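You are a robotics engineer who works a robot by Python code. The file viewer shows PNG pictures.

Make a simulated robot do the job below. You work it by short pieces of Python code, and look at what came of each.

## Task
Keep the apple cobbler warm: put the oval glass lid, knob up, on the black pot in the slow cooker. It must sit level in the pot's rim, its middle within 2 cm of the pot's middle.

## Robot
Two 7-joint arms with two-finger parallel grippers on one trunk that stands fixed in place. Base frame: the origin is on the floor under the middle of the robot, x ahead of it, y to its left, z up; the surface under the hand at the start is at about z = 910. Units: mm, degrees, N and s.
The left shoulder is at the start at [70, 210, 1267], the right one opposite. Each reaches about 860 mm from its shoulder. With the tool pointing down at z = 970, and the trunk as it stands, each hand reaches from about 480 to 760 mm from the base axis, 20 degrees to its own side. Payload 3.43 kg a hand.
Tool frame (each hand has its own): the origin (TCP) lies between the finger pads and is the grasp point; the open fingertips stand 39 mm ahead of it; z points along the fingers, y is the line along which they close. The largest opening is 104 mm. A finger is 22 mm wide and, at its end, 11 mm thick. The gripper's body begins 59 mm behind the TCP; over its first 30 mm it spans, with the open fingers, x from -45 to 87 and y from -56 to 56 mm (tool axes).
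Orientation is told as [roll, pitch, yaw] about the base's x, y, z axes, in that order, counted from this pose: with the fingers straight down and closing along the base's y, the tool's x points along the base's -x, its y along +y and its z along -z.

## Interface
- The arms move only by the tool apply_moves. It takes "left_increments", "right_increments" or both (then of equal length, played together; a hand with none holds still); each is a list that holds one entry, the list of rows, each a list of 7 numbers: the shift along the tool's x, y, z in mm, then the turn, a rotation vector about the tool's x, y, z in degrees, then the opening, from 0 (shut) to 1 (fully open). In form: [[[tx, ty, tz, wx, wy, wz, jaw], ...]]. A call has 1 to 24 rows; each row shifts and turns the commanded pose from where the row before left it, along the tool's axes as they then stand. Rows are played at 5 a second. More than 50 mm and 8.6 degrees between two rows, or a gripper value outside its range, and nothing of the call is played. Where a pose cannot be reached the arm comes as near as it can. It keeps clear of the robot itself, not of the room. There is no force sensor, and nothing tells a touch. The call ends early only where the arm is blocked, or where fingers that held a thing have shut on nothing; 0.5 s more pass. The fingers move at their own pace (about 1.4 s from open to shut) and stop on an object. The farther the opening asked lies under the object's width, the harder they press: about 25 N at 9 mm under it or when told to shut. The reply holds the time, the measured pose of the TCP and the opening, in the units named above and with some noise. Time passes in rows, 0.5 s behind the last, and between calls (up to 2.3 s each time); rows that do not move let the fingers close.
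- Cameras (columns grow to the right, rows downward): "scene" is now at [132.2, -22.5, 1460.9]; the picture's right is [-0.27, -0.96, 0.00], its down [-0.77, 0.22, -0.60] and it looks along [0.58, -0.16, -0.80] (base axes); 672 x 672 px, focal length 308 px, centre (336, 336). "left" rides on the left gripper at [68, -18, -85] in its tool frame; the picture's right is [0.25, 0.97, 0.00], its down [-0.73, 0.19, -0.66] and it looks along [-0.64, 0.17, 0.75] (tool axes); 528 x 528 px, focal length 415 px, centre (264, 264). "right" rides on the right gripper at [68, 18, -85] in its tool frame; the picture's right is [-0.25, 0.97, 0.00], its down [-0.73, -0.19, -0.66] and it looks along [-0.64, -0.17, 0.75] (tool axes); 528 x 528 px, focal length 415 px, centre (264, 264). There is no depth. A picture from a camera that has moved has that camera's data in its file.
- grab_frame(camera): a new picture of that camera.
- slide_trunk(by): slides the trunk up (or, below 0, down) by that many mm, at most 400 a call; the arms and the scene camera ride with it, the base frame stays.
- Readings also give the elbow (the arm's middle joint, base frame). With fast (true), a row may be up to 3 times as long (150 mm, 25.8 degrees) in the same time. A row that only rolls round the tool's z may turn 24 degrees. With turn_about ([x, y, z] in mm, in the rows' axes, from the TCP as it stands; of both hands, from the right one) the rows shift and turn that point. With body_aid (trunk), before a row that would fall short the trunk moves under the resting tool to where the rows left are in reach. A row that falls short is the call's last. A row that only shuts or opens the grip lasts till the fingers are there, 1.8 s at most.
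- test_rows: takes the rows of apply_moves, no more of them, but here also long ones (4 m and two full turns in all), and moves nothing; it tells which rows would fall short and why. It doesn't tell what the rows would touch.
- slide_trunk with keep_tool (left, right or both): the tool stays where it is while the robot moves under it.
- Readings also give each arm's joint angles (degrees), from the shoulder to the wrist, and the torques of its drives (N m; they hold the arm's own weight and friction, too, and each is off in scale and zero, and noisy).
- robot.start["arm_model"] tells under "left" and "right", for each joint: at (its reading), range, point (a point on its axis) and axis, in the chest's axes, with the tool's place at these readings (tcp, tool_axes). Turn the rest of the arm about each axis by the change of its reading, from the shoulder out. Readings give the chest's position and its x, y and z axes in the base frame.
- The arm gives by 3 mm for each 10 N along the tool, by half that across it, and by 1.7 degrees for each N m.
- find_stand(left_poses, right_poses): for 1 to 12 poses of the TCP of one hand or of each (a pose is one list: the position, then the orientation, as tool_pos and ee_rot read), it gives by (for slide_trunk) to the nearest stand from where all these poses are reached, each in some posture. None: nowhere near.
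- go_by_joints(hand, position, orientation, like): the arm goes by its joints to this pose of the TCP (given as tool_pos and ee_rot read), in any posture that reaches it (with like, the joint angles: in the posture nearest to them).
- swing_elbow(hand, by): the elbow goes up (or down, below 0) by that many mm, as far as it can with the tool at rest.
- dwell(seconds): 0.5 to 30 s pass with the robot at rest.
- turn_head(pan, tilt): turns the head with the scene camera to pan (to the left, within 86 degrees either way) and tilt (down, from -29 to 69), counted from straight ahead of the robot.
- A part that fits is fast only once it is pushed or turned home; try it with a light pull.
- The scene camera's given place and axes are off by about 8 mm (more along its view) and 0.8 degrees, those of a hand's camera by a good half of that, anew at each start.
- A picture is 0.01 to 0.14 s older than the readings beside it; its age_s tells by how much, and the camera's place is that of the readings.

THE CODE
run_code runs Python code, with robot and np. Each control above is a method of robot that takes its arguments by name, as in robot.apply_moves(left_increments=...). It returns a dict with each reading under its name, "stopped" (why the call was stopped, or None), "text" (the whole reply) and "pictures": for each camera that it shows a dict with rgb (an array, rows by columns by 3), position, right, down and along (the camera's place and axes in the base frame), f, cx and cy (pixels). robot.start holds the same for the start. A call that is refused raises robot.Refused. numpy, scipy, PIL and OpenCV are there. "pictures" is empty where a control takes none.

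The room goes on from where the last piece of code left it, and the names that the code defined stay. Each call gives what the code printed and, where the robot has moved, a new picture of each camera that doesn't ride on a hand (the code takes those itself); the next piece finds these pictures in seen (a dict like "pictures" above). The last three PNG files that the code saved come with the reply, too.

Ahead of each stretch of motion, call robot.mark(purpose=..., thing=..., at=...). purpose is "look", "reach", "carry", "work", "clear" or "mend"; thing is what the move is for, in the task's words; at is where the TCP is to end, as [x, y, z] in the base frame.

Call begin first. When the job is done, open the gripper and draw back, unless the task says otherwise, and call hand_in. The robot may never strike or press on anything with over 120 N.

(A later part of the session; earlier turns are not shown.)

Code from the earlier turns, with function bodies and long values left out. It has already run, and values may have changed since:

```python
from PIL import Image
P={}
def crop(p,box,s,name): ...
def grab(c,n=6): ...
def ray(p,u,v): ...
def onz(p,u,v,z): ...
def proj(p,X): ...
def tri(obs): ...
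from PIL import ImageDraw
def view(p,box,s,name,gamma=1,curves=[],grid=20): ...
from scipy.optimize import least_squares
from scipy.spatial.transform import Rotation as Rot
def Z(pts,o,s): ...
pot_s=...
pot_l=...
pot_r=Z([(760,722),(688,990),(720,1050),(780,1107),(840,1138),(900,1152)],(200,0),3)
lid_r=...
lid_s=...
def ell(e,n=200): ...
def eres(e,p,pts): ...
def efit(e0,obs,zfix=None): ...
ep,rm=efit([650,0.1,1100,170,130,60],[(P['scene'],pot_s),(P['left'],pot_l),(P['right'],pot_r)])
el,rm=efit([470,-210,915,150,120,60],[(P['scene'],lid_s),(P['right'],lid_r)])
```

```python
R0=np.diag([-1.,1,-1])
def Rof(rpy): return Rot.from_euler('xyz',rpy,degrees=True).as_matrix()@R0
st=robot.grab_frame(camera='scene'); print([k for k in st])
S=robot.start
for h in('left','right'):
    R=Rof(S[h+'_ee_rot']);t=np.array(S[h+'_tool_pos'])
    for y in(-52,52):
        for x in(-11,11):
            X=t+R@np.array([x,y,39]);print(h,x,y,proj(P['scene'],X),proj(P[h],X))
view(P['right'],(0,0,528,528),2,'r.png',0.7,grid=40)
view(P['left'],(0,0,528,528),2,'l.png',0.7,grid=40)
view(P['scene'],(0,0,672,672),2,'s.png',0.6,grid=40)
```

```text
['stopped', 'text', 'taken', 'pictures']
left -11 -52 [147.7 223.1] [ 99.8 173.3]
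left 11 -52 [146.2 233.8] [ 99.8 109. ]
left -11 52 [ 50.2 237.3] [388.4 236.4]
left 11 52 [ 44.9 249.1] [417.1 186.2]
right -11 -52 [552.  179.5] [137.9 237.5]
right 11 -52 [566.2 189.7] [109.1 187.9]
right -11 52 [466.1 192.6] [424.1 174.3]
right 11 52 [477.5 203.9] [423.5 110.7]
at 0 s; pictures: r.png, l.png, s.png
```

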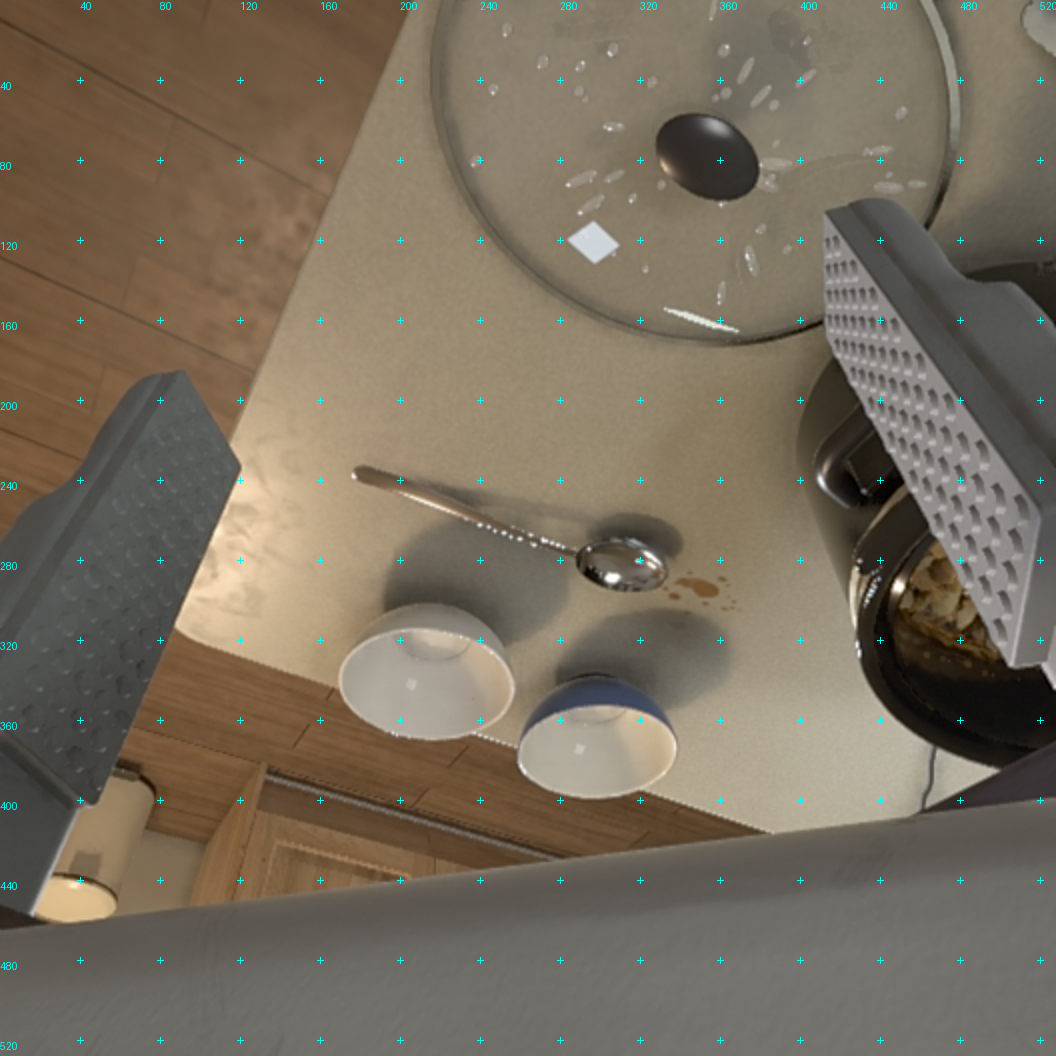

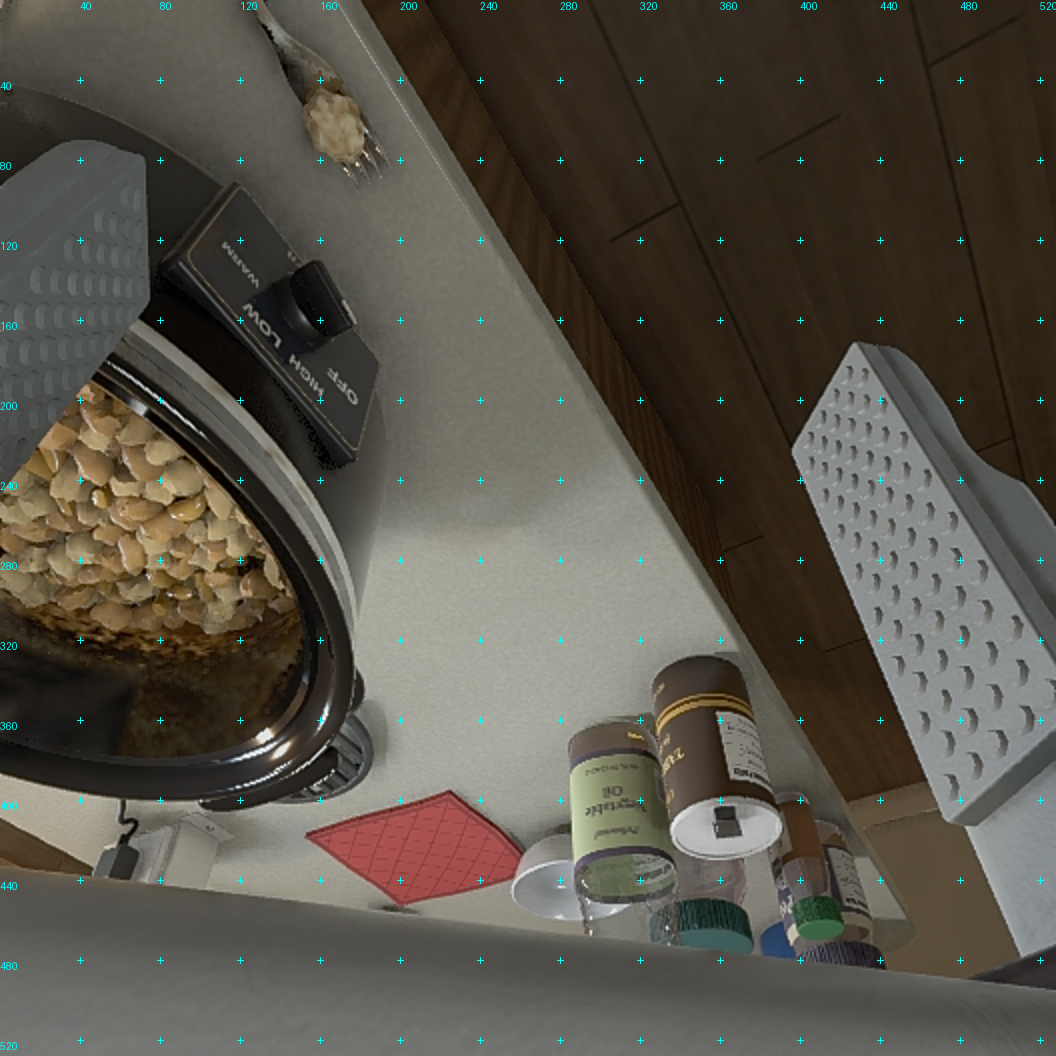

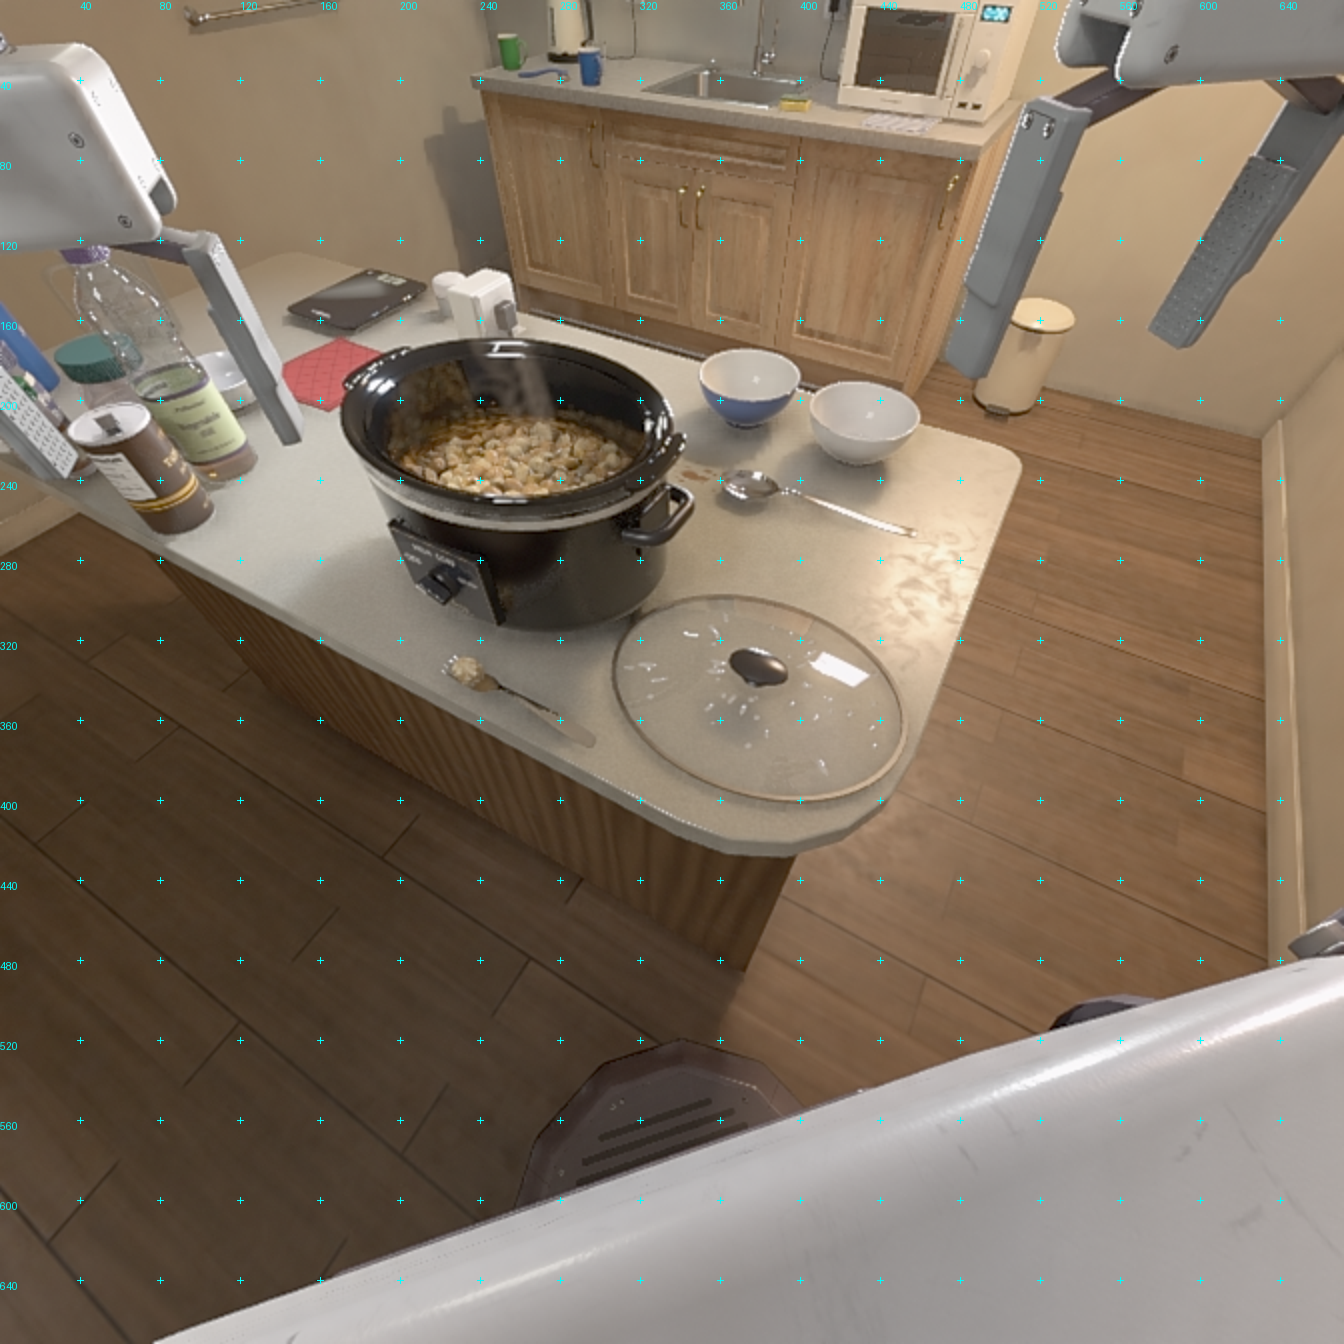

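```python
def adj(p,d):
    B=np.c_[p['right'],p['down'],p['along']]; U,_,Vt=np.linalg.svd(B);B=U@Vt
    q=dict(p);q['position']=p['position']+B@d[:3]
    B2=B@Rot.from_rotvec(d[3:6],degrees=True).as_matrix()
    q['right'],q['down'],q['along']=B2.T
    if len(d)>6: q['f']=p['f']*(1+d[6]/100); q['k1']=d[7]/100
    return q
def proj(p,X):
    d=np.asarray(X,float)-p['position']; z=d@p['along'];x=(d@p['right'])/z;y=(d@p['down'])/z
    s=1+p.get('k1',0)*(x*x+y*y)
    return np.stack([p['cx']+p['f']*x*s,p['cy']+p['f']*y*s],-1)
def ray(p,u,v):
    x0=(u-p['cx'])/p['f'];y0=(v-p['cy'])/p['f'];x,y=x0,y0
    for i in range(8):
        s=1+p.get('k1',0)*(x*x+y*y);x,y=x0/s,y0/s
    d=p['along']+p['right']*x+p['down']*y; return d/np.linalg.norm(d)
def eres(e,p,pts):
    c=proj(p,ell(e,721))[:-1]
    i=((c[None]-pts[:,None])**2).sum(2).argmin(1)
    t=c[(i+1)%720]-c[i-1];t/=np.linalg.norm(t,axis=1)[:,None]
    d=pts-c[i];return d[:,0]*t[:,1]-d[:,1]*t[:,0]
A=lambda q:Z(q,(0,100),6); Bq=lambda q:Z(q,(130,300),4); Cq=lambda q:Z(q,(155,155),6); D=lambda q:Z(q,(0,80),4);E=lambda q:Z(q,(330,20),4)
ties=[({'scene':A((988,635)),'left':Bq((378,381))},None),
({'scene':A((1022,410)),'left':Bq((282,611))},None),
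({'scene':A((282,655)),'left':Bq((964,470))},None),
({'scene':A((332,640)),'left':Bq((914,476))},None),
({'scene':A((470,893)),'left':Bq((912,224))},None),
({'scene':A((367,762)),'left':Bq((942,359))},None),
({'scene':Cq((235,645)),'left':D((712,598))},None),
({'scene':Cq((565,947)),'left':D((475,47))},None),
({'scene':Cq((472,820)),'left':D((482,208))},None),
({'scene':Cq((310,745)),'left':D((687,452))},None),
({'scene':Cq((405,755)),'left':D((525,330))},None),
({'scene':np.array([233.5,335.5]),'left':np.array([168,64.])},None),
({'scene':np.array([379.3,333.3]),'right':np.array([353.8,78.3])},None),
({'scene':E((515,989)),'right':np.array([176,236.5])},None),
({'scene':Cq((1147,495)),'right':np.array([350.,294])},910),
]
fing=[('right',-1,-1,'scene',E((977,577))),('right',1,-1,'scene',E((1040,617))),
('left',-1,1,'scene',A((236,768))),('left',1,1,'scene',A((197,835))),('left',1,-1,'scene',A((850,738))),
('right',-1,-1,'right',np.array([120.5,233.5])),('right',1,-1,'right',np.array([91.5,185.5])),('right',1,1,'right',np.array([412.3,106.3])),('right',-1,1,'right',np.array([413,169])),
('left',-1,-1,'left',np.array([75,150.])),('left',1,-1,'left',np.array([72.5,78.5])),('left',1,1,'left',np.array([427.5,171])),('left',-1,1,'left',np.array([395.5,225]))]
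def BA(intr=False):
    X0=[tri([(P[c],*uv) for c,uv in t.items()])[0] for t,_ in ties]
    x0=np.r_[np.zeros(24),ep,el,11,52,39,np.ravel(X0)]
    def f(x):
        Q={c:adj(P[c],x[8*i:8*i+8]) for i,c in enumerate(['scene','left','right'])}
        si=[2,5] if intr else [.01,.01]
        r=[x[:8]/np.r_[6,6,10,.6,.6,.6,si],x[8:16]/np.r_[3.5,3.5,6,.4,.4,.4,si],x[16:24]/np.r_[3.5,3.5,6,.4,.4,.4,si]]
        e1=x[24:30];e2=x[30:36];g=x[36:39];X=x[39:].reshape(-1,3)
        r.append((g-[11,52,39])/[1,1,2]); r.append([(e2[2]-915)/6])
        for c,pts in(('scene',pot_s),('left',pot_l),('right',pot_r)): r.append(eres(e1,Q[c],pts)/1.0)
        for c,pts in(('scene',lid_s),('right',lid_r)): r.append(eres(e2,Q[c],pts)/.8)
        for (t,z),Xi in zip(ties,X):
            for c,uv in t.items(): r.append((proj(Q[c],Xi)-uv)/.6)
            if z: r.append([(Xi[2]-e2[2]+4)/3])
        r.append((X[12][:2]-e2[:2])/1.5)
        for h,sx,sy,c,uv in fing:
            Xi=np.array(S[h+'_tool_pos'])+Rof(S[h+'_ee_rot'])@(g*[sx,sy,1]); r.append((proj(Q[c],Xi)-uv)/1.5)
        return np.concatenate(r)
    s=least_squares(lambda d:f(x0+d-100),np.full(len(x0),100.),diff_step=1e-4)
    x=x0+s.x-100; sd=np.sqrt(np.diag(np.linalg.inv(s.jac.T@s.jac)))
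    np.set_printoptions(precision=2)
    print('cost',s.cost,len(s.fun)-len(x));print(x[:24].reshape(3,8));print('pot',x[24:30],sd[24:30]);print('lid',x[30:36],sd[30:36]);print(x[36:39]);print(x[39:].reshape(-1,3));print(s.fun[-26:])
    return x
xa=BA();xb=BA(True)
```

```text
cost 85.70528346922734 111
[[-2.5   6.59 20.07  0.28 -0.44 -0.15 -0.   -0.  ]
 [ 0.17  3.94 10.62  0.01  0.65  0.    0.    0.  ]
 [ 4.52  1.41 -0.55 -0.14  0.17  0.03  0.    0.  ]]
pot [ 748.42  -13.99 1104.07  189.15  138.57   41.14] [3.14 1.02 2.79 1.3  0.95 0.81]
lid [ 481.4  -202.42  918.12  158.85  124.47   46.62] [2.39 1.35 3.57 1.02 0.88 0.66]
[10.72 53.35 38.58]
[[1179.8   265.16  907.72]
 [1432.75  258.41  912.28]
 [ 944.55  444.09 1057.03]
 [ 955.71  430.04 1055.27]
 [ 941.53  443.3   950.21]
 [ 945.2   445.26 1010.66]
 [ 695.06  127.33 1032.38]
 [ 609.55   45.29  945.49]
 [ 622.51   61.44 1001.67]
 [ 675.57  113.76 1000.59]
 [ 639.65   76.42 1020.52]
 [ 579.39   86.1   919.99]
 [ 481.53 -203.16  949.6 ]
 [ 660.98 -491.55  908.24]
 [ 854.24 -245.23  912.83]]
[-0.6  -0.07 -0.68 -0.16 -0.41 -0.76 -0.18 -0.44  0.33 -0.26  0.36  0.15
 -0.01 -0.19 -0.56 -0.22  0.04 -0.39 -0.21  0.73 -0.14  0.55 -0.02 -0.57
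  0.44 -0.62]
cost 69.31060644429967 111
[[-4.75  4.99 20.09  0.07 -0.23  0.01  1.59 -1.77]
 [ 0.32  3.44  5.89 -0.22  0.51 -0.13  0.91  9.37]
 [ 4.57  2.3  -2.89  0.2   0.13  0.1   0.61  4.63]]
pot [ 755.14  -14.43 1096.5   191.11  137.09   41.13] [4.13 1.15 3.62 1.67 1.1  0.84]
lid [ 484.57 -203.53  911.16  158.87  122.93   46.53] [2.96 1.47 4.19 1.1  1.04 0.68]
[10.66 53.51 38.58]
[[1234.93  274.07  873.43]
 [1497.62  267.22  876.56]
 [ 924.19  429.19 1067.23]
 [ 940.65  418.93 1062.29]
 [ 955.23  447.88  939.89]
 [ 944.59  441.72 1010.32]
 [ 704.82  126.45 1022.3 ]
 [ 620.67   44.33  931.08]
 [ 631.42   60.28  990.78]
 [ 684.68  112.69  990.12]
 [ 647.96   75.13 1010.74]
 [ 589.72   85.9   905.92]
 [ 483.78 -203.44  944.12]
 [ 663.65 -493.63  899.58]
 [ 855.19 -245.97  906.29]]
[-0.24 -0.11 -0.5  -0.11 -0.45 -0.03 -0.07  0.33 -0.46 -0.45  0.47  0.39
  0.03  0.15 -0.53 -0.38 -0.03 -0.59  0.32  0.46 -0.46 -0.02 -0.09  0.22
  0.06 -0.29]
at 0 s; pictures: none, as the robot has not moved
```

```python
def Rg(az,tilt):  # tool z leans by tilt toward azimuth az
    return Rot.from_euler('z',az,degrees=True).as_matrix()@Rot.from_euler('y',-tilt,degrees=True).as_matrix()@R0
def rpy(R): return Rot.from_matrix(R@R0.T).as_euler('xyz',degrees=True)
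def rows_from(p0,Ra,wps):
    rows=[];p=np.array(p0,float);R=Ra
    for q,Rq,j in wps:
        rows.append([*map(float,R.T@(np.array(q)-p)),*map(float,Rot.from_matrix(R.T@Rq).as_rotvec(degrees=True)),float(j)]);p=np.array(q,float);R=Rq
    return rows
K=np.array([482,-203,950.]);K2=np.array([750,-14,1128.])
p0=np.array(S['right_tool_pos']);Rs=Rof(S['right_ee_rot'])
for tilt in(0,15,20,25,30,35):
    R1=Rg(46.5,tilt);R2=Rg(44,tilt)
    g=K-32*R1[:,2];g2=K2-32*R2[:,2]
    w=[(g-100*R1[:,2],R1,.7),(g,R1,.7),(g+[0,0,230],R1,.7),(g2+[0,0,50],R2,.7),(g2,R2,.7),(g2-80*R2[:,2],R2,.7)]
    print(tilt,robot.find_stand(right_poses=[[*map(float,a),*map(float,rpy(b))] for a,b,_ in w])['text'])
    print(robot.test_rows(right_increments=[rows_from(p0,Rs,w)])['text'])
```

```text
0 by: None
right hand would fall short: row 2, 3, 4, 5, 6 (row 2: joint 1, 2 at its end (1 is at the shoulder); short by 36.0 mm and 0.0 degrees; no clear posture reaches the last pose from here; with body_aid the robot looks for a place from which the rows are in reach)
15 by: None
right hand would fall short: row 4, 5, 6 (row 4: joint 2, 5 at its end (1 is at the shoulder); short by 248.0 mm and 2.0 degrees; another posture of the arm reaches the last pose; with body_aid the robot looks for a place from which the rows are in reach)
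20 by: None
right hand would fall short: row 4, 5, 6 (row 4: joint 1, 2, 5 at its end (1 is at the shoulder); short by 218.0 mm and 1.0 degrees; another posture of the arm reaches the last pose; with body_aid the robot looks for a place from which the rows are in reach)
25 by: 100.0
right hand would fall short: row 4, 5, 6 (row 4: joint 2 at its end (1 is at the shoulder); short by 194.0 mm and 1.0 degrees; another posture of the arm reaches the last pose; with body_aid the robot looks for a place from which the rows are in reach)
30 by: 100.0
right hand would fall short: row 4, 5, 6 (row 4: joint 2 at its end (1 is at the shoulder); short by 164.0 mm and 1.0 degrees; another posture of the arm reaches the last pose; with body_aid the robot looks for a place from which the rows are in reach)
35 by: 100.0
right hand would fall short: row 4, 5, 6 (row 4: joint 1, 2 at its end (1 is at the shoulder); short by 136.0 mm and 1.0 degrees; another posture of the arm reaches the last pose; with body_aid the robot looks for a place from which the rows are in reach)
at 0 s; pictures: scene
```

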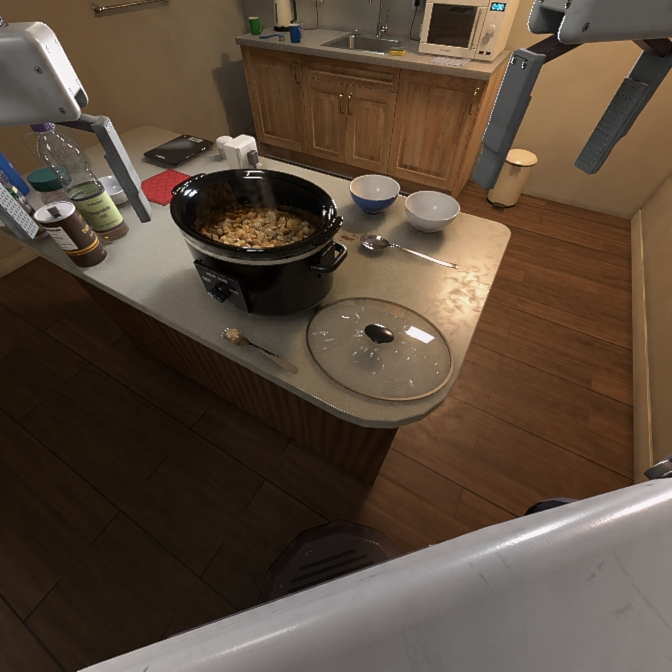

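```python
AM=S['arm_model'];CP=np.array(S['chest position']);CA=np.array(S['chest axes']).T
def rod(a,t):
    Kk=np.array([[0,-a[2],a[1]],[a[2],0,-a[0]],[-a[1],a[0],0]]);return np.eye(3)+np.sin(t)*Kk+(1-np.cos(t))*Kk@Kk
AX={h:np.array(AM[h]['axis'])/np.linalg.norm(AM[h]['axis'],axis=1)[:,None] for h in AM};PT={h:np.array(AM[h]['point']) for h in AM}
def fk(h,q,dz=0):
    m=AM[h];R=np.eye(3);t=np.zeros(3);pts=[]
    for i in range(7):
        pts.append(R@PT[h][i]+t)
        Ri=rod(AX[h][i],np.radians(q[i]-m['at'][i]));t=t+R@(PT[h][i]-Ri@PT[h][i]);R=R@Ri
    o=CP+[0,0,dz]
    return o+CA@(R@m['tcp']+t),CA@R@np.array(m['tool_axes']).T,np.array(pts)@CA.T+o
print(fk('right',S['right_joint angles']))
def ik(h,p,R,q0,dz=0,w=0.02,wm=1.0):
    rg=np.array(AM[h]['range']);mid=rg.mean(1);half=(rg[:,1]-rg[:,0])/2
    def f(q):
        a,b,_=fk(h,q,dz);return np.r_[a-p,3*Rot.from_matrix(b@R.T).as_rotvec(degrees=True),w*(q-q0),wm*((q-mid)/half)**4]
    s=least_squares(f,np.clip(q0,rg[:,0]+1.1,rg[:,1]-1.1),bounds=(rg[:,0]+1,rg[:,1]-1),max_nfev=60);return s.x,np.linalg.norm(s.fun[:6])
np.set_printoptions(precision=0)
rng=np.random.default_rng(0)
for h in('right',):
  rg=np.array(AM[h]['range'])
  for tilt in(15,20,25,30,35):
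    R1=Rg(46.5,tilt);R2=Rg(44,tilt);g=K-32*R1[:,2];g2=K2-32*R2[:,2]
    for nm,p,R in(('grasp',g,R1),('place',g2,R2),('above',g2+[0,0,50],R2)):
        sols=[]
        for i in range(8):
            q,e=ik(h,p,R,rng.uniform(rg[:,0],rg[:,1]),w=0)
            if e<3 and not any(np.abs(q-s).max()<25 for s in sols): sols.append(q);print(h,tilt,nm,q,round(e,1),fk(h,q)[2][3])
```

```text
(array([ 376.03, -284.  , 1335.96]), array([[-1.  , -0.  ,  0.01],
       [-0.  ,  1.  ,  0.  ],
       [-0.01,  0.  , -1.  ]]), array([[  70.1 , -138.1 , 1266.01],
       [  70.1 , -208.8 , 1266.06],
       [  87.95, -267.68, 1352.96],
       [ 153.92, -388.47, 1562.17],
       [ 325.86, -243.67, 1576.43],
       [ 374.46, -284.82, 1535.47],
       [ 374.92, -284.58, 1480.47]]))
right 15 grasp [-62. 141.  40. 119. -39.  -2. 116.] 0.0 [ 336. -417. 1380.]
right 15 grasp [ 100.   48. -110.  118.  -62.   -5.  112.] 0.0 [ 326. -454. 1301.]
right 15 place [ 93. -14.   8.  11.  -0. -90. -30.] 2.5 [ 414. -126. 1311.]
right 20 grasp [  96.   53. -105.  120.  -60.   -9.  108.] 0.0 [ 307. -474. 1282.]
right 20 grasp [-61. 139.  35. 121. -32.  -6. 113.] 0.0 [ 324. -431. 1381.]
right 25 grasp [ 90.  57. -99. 122. -58. -12. 104.] 0.0 [ 286. -492. 1261.]
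right 25 place [ 109.   -6. -133.   29.  -48.   49.  104.] 0.0 [ 408. -148. 1363.]
right 25 above [ 92.  -9.  16.  19. -46. -91.   9.] 0.0 [ 421. -160. 1305.]
right 25 above [ 114.   -8. -143.   27.  -40.   59.  113.] 0.0 [ 399. -141. 1385.]
right 25 above [ 90. -18.   8.  27.  41. -96. -68.] 0.0 [ 409. -104. 1296.]
right 30 grasp [-59. 134.  26. 125. -16. -12. 105.] 0.0 [ 303. -455. 1376.]
right 30 grasp [114.  -9. 139. 123.  66. -16. 116.] 0.0 [ 402. -175. 1390.]
right 30 grasp [ 83.  62. -92. 124. -55. -14.  99.] 0.0 [ 263. -507. 1240.]
right 30 place [ 85.  -6.   7.  23. -68. -78.  29.] 0.0 [ 425. -178. 1267.]
right 30 place [ 74. -18.   5.  49.  34. -99. -63.] 0.0 [ 404. -103. 1204.]
right 30 place [ 107.    1. -111.   35.  -59.   29.   92.] 0.0 [ 413. -185. 1360.]
right 30 above [ 113.   -2. -122.   32.  -55.   42.   99.] 0.0 [ 402. -170. 1390.]
right 30 above [ 90.  -7.  15.  22. -62. -86.  23.] 0.0 [ 423. -173. 1296.]
right 30 above [ 85. -18.   6.  37.  49. -98. -76.] 0.0 [ 410. -101. 1268.]
right 35 grasp [ 73.  65. -84. 125. -51. -16.  94.] 0.0 [ 239. -519. 1219.]
right 35 place [103.   8. -94.  45. -62.  13.  89.] 0.0 [ 417. -230. 1343.]
right 35 place [ 78.  -9.  20.  39. -70. -87.  26.] 0.0 [ 420. -162. 1218.]
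right 35 above [  79.  -18.    5.   50.   45. -101.  -72.] 0.0 [ 408. -101. 1229.]
at 0 s; pictures: none, as the robot has not moved
```

```python
q0=np.array(S['right_joint angles'])
print('wall',onz(P['scene'],635,400,0),onz(P['scene'],631,220,0))
for tilt in(30,):
  R1=Rg(46.5,tilt);R2=Rg(44,tilt);g=K-32*R1[:,2];g2=K2-32*R2[:,2]
  for back in(90,130):
    pre=g-back*R1[:,2]
    q1,e=ik('right',pre,R1,np.array([83,62,-92,124,-55,-14,99.]),w=0.005);print(pre,q1,e)
    for s in np.linspace(0,1,11):
        a,b,pts=fk('right',q0+(q1-q0)*s);d=(pre-p0)/np.linalg.norm(pre-p0)
        print(round(s,1),a,'z',np.round(b[:,2]*100),'elb',pts[3],'dev',round(np.linalg.norm(np.cross(a-p0,d))))
  q=q1
  for p,R in[(g,R1),(g+[0,0,100],R1),(g+[0,0,220],R1),((g+g2)/2+[0,0,140],R1),(g2+[0,0,50],R2),(g2,R2),(g2+[15,0,0],R2),(g2+[15,0,40],R2),(g2-80*R2[:,2],R2)]:
    q,e=ik('right',p,R,q);print(p,q,round(e,1))
```

```text
wall [  379. -1682.     0.] [ 1682. -2980.     0.]
[ 440. -247. 1056.] [101.  70. -97. 132. -61.  -3. 106.] 0.00640827320761411
0.0 [ 376. -284. 1336.] z [   1.    0. -100.] elb [ 154. -388. 1562.] dev 6
0.1 [ 361. -361. 1330.] z [ 12.   2. -99.] elb [  98. -432. 1542.] dev 77
0.2 [ 343. -422. 1304.] z [ 21.   6. -98.] elb [  53. -471. 1506.] dev 144
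0.3 [ 330. -459. 1261.] z [ 27.  12. -95.] elb [  24. -505. 1459.] dev 191
0.4 [ 330. -471. 1208.] z [ 32.  19. -93.] elb [  13. -532. 1406.] dev 213
0.5 [ 344. -458. 1157.] z [ 34.  26. -90.] elb [  20. -550. 1354.] dev 207
0.6 [ 366. -426. 1115.] z [ 35.  33. -87.] elb [  45. -562. 1310.] dev 178
0.7 [ 392. -380. 1085.] z [ 35.  39. -85.] elb [  83. -565. 1279.] dev 133
0.8 [ 414. -329. 1067.] z [ 34.  41. -84.] elb [ 129. -560. 1265.] dev 82
0.9 [ 430. -282. 1058.] z [ 33.  41. -85.] elb [ 176. -549. 1270.] dev 35
1.0 [ 440. -247. 1056.] z [ 34.  36. -87.] elb [ 218. -532. 1292.] dev 0
[ 426. -262. 1090.] [111.  73. -99. 135. -65.   3. 108.] 0.008381833245520153
0.0 [ 376. -284. 1336.] z [   1.    0. -100.] elb [ 154. -388. 1562.] dev 6
0.1 [ 357. -361. 1334.] z [ 12.   2. -99.] elb [  94. -431. 1544.] dev 78
0.2 [ 334. -420. 1311.] z [ 21.   6. -98.] elb [  45. -469. 1508.] dev 144
0.3 [ 319. -456. 1271.] z [ 28.  13. -95.] elb [  12. -502. 1461.] dev 189
0.4 [ 317. -468. 1222.] z [ 32.  20. -92.] elb [  -1. -528. 1407.] dev 208
0.5 [ 330. -455. 1174.] z [ 35.  28. -89.] elb [   6. -548. 1355.] dev 199
0.6 [ 352. -424. 1135.] z [ 36.  35. -86.] elb [  31. -560. 1312.] dev 168
0.7 [ 378. -380. 1109.] z [ 35.  41. -84.] elb [  68. -565. 1284.] dev 123
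0.8 [ 400. -333. 1095.] z [ 34.  43. -84.] elb [ 113. -563. 1273.] dev 74
0.9 [ 416. -291. 1090.] z [ 33.  42. -85.] elb [ 157. -554. 1282.] dev 31
1.0 [ 426. -262. 1090.] z [ 34.  36. -87.] elb [ 195. -540. 1308.] dev 0
[ 471. -215.  978.] [  90.   61. -103.  124.  -50.  -14.  100.] 0.0
[ 471. -215. 1078.] [105.  62. -99. 128. -61.  -2. 111.] 0.0
[ 471. -215. 1198.] [125.  59. -98. 124. -69.  16. 117.] 0.0
[ 605. -120. 1207.] [ 120.   33. -103.   92.  -62.   17.  110.] 0.0
[ 738.  -25. 1206.] [ 115.   -1. -127.   38.  -48.   43.  105.] 0.1
[ 738.  -25. 1156.] [ 110.    2. -120.   42.  -50.   34.  103.] 0.0
[ 753.  -25. 1156.] [ 108.   -3. -126.   31.  -48.   42.  102.] 0.0
[ 753.  -25. 1196.] [ 111.   -5. -133.   27.  -45.   50.  105.] 0.0
[ 710.  -53. 1225.] [ 119.    9. -119.   53.  -53.   35.  105.] 0.0
at 0 s; pictures: none, as the robot has not moved
```

```python
tilt=30
R1=Rg(46.5,tilt);g=K-32*R1[:,2];pre=g-85*R1[:,2]
q1,e=ik('right',pre,R1,np.array([112,66,-102,131,-68,0,106.]),w=0.1);print(q1,e)
robot.mark(purpose='reach',thing='knob of the oval glass lid',at=[float(v) for v in g])
try:
    r=robot.go_by_joints(hand='right',position=[float(v) for v in pre],orientation=[float(v) for v in rpy(R1)],like=[float(v) for v in q1])
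    print(r['text']);S1=r
    P1={c:grab(c) for c in('scene','right','left')}
    view(P1['right'],(0,0,528,528),2,'r.png',0.7,grid=40)
    view(P1['scene'],(295,230,475,410),6,'s.png',0.6)
except robot.Refused as ex: print('refused',ex)
```

```text
[ 105.   69. -103.  132.  -58.   -4.  106.] 0.06440366909086855
time: 5.1
left_tool_pos: [496.0, 157.3, 1285.4]
left_ee_rot: [0.2, 0.1, 0.1]
left_finger_gap: 103.9
left_joint angles: [142.0, 18.4, -120.4, 87.6, -84.3, 48.6, 148.0]
left_joint torques: [20.42, -0.96, 3.39, -7.16, -0.06, 0.07, 0.2]
left_elbow: [297.6, 296.8, 1528.5]
right_tool_pos: [441.9, -245.6, 1052.1]
right_ee_rot: [0.4, -30.0, 46.1]
right_finger_gap: 103.9
right_joint angles: [101.9, 69.6, -98.6, 133.0, -60.3, -4.0, 107.0]
right_joint torques: [11.8, -1.9, 6.8, -0.66, 1.09, -0.1, 0.09]
right_elbow: [219.5, -527.8, 1294.1]
trunk travel left (down, up): [-761.0, 179.0]
chest position: [4.5, -1.0, 1265.5]
chest axes: [[1.0, 0.0, -0.0035], [0.0, 1.0, 0.0011], [0.0035, -0.0011, 1.0]]
head pan, tilt: [-15.6, 53.0]
at 5 s; pictures: scene, r.png, s.png
```

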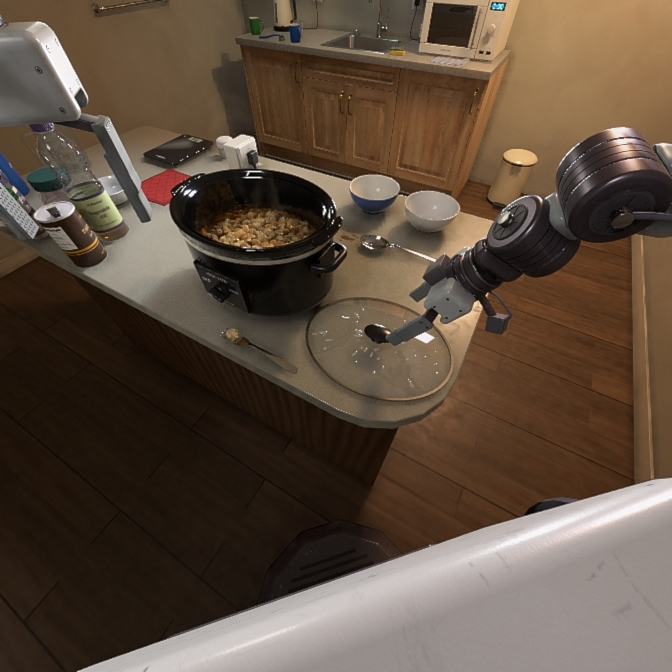

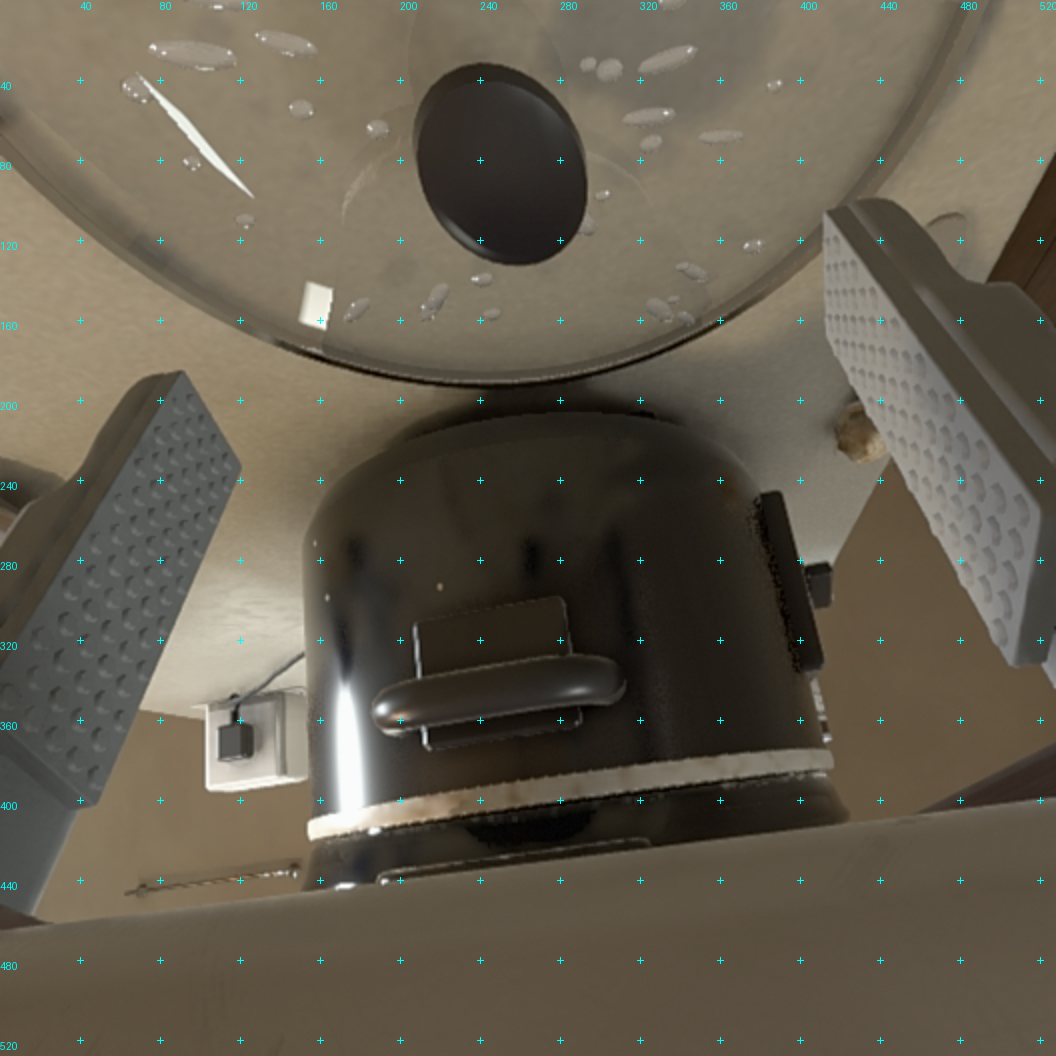

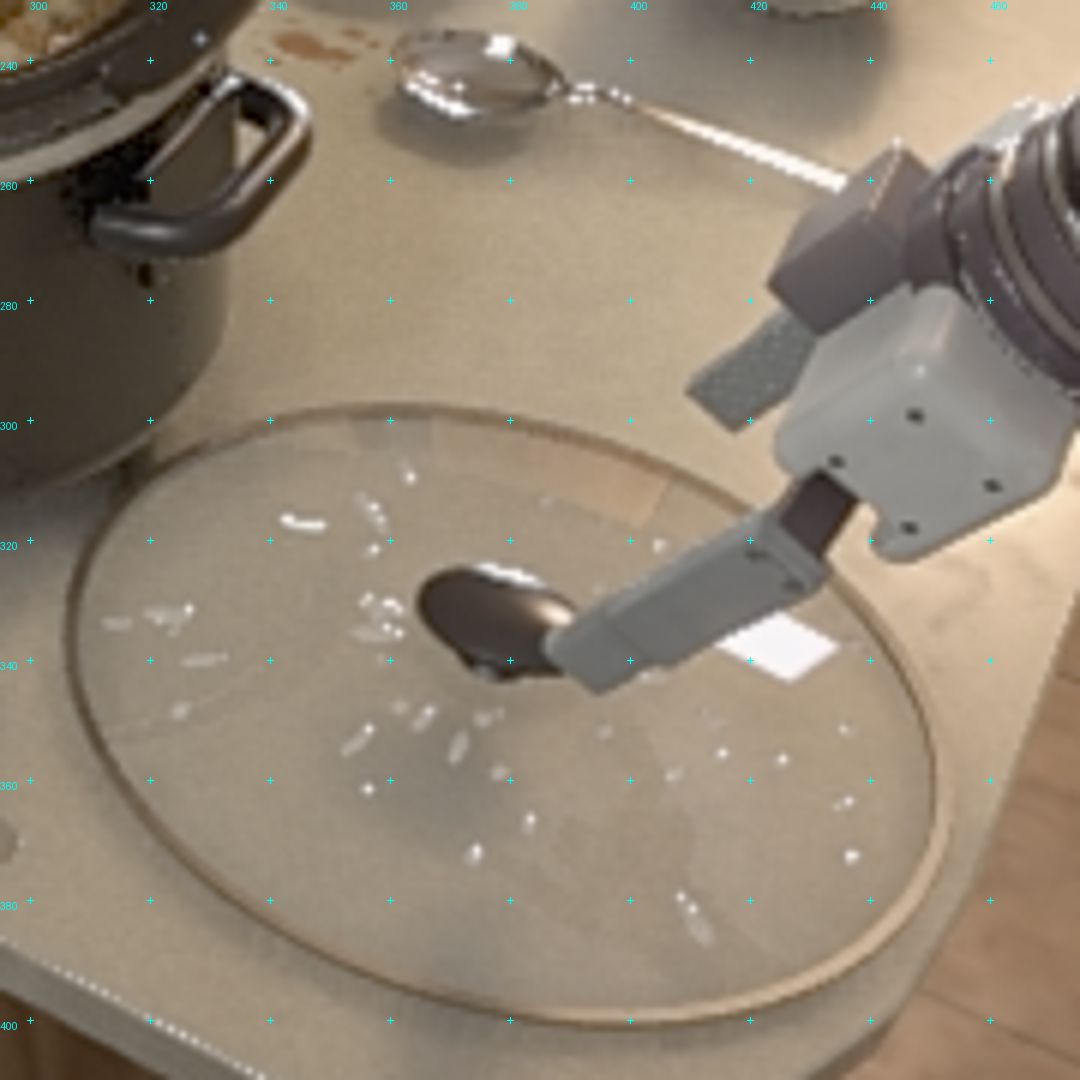

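```python
view(P1['right'],(140,190,440,460),4,'r.png',0.5)
view(P1['right'],(140,0,440,200),4,'r2.png',0.8)
view(P['right'],(270,0,480,130),6,'r3.png',0.8)
```

```text
at 5 s; pictures: r.png, r2.png, r3.png
```

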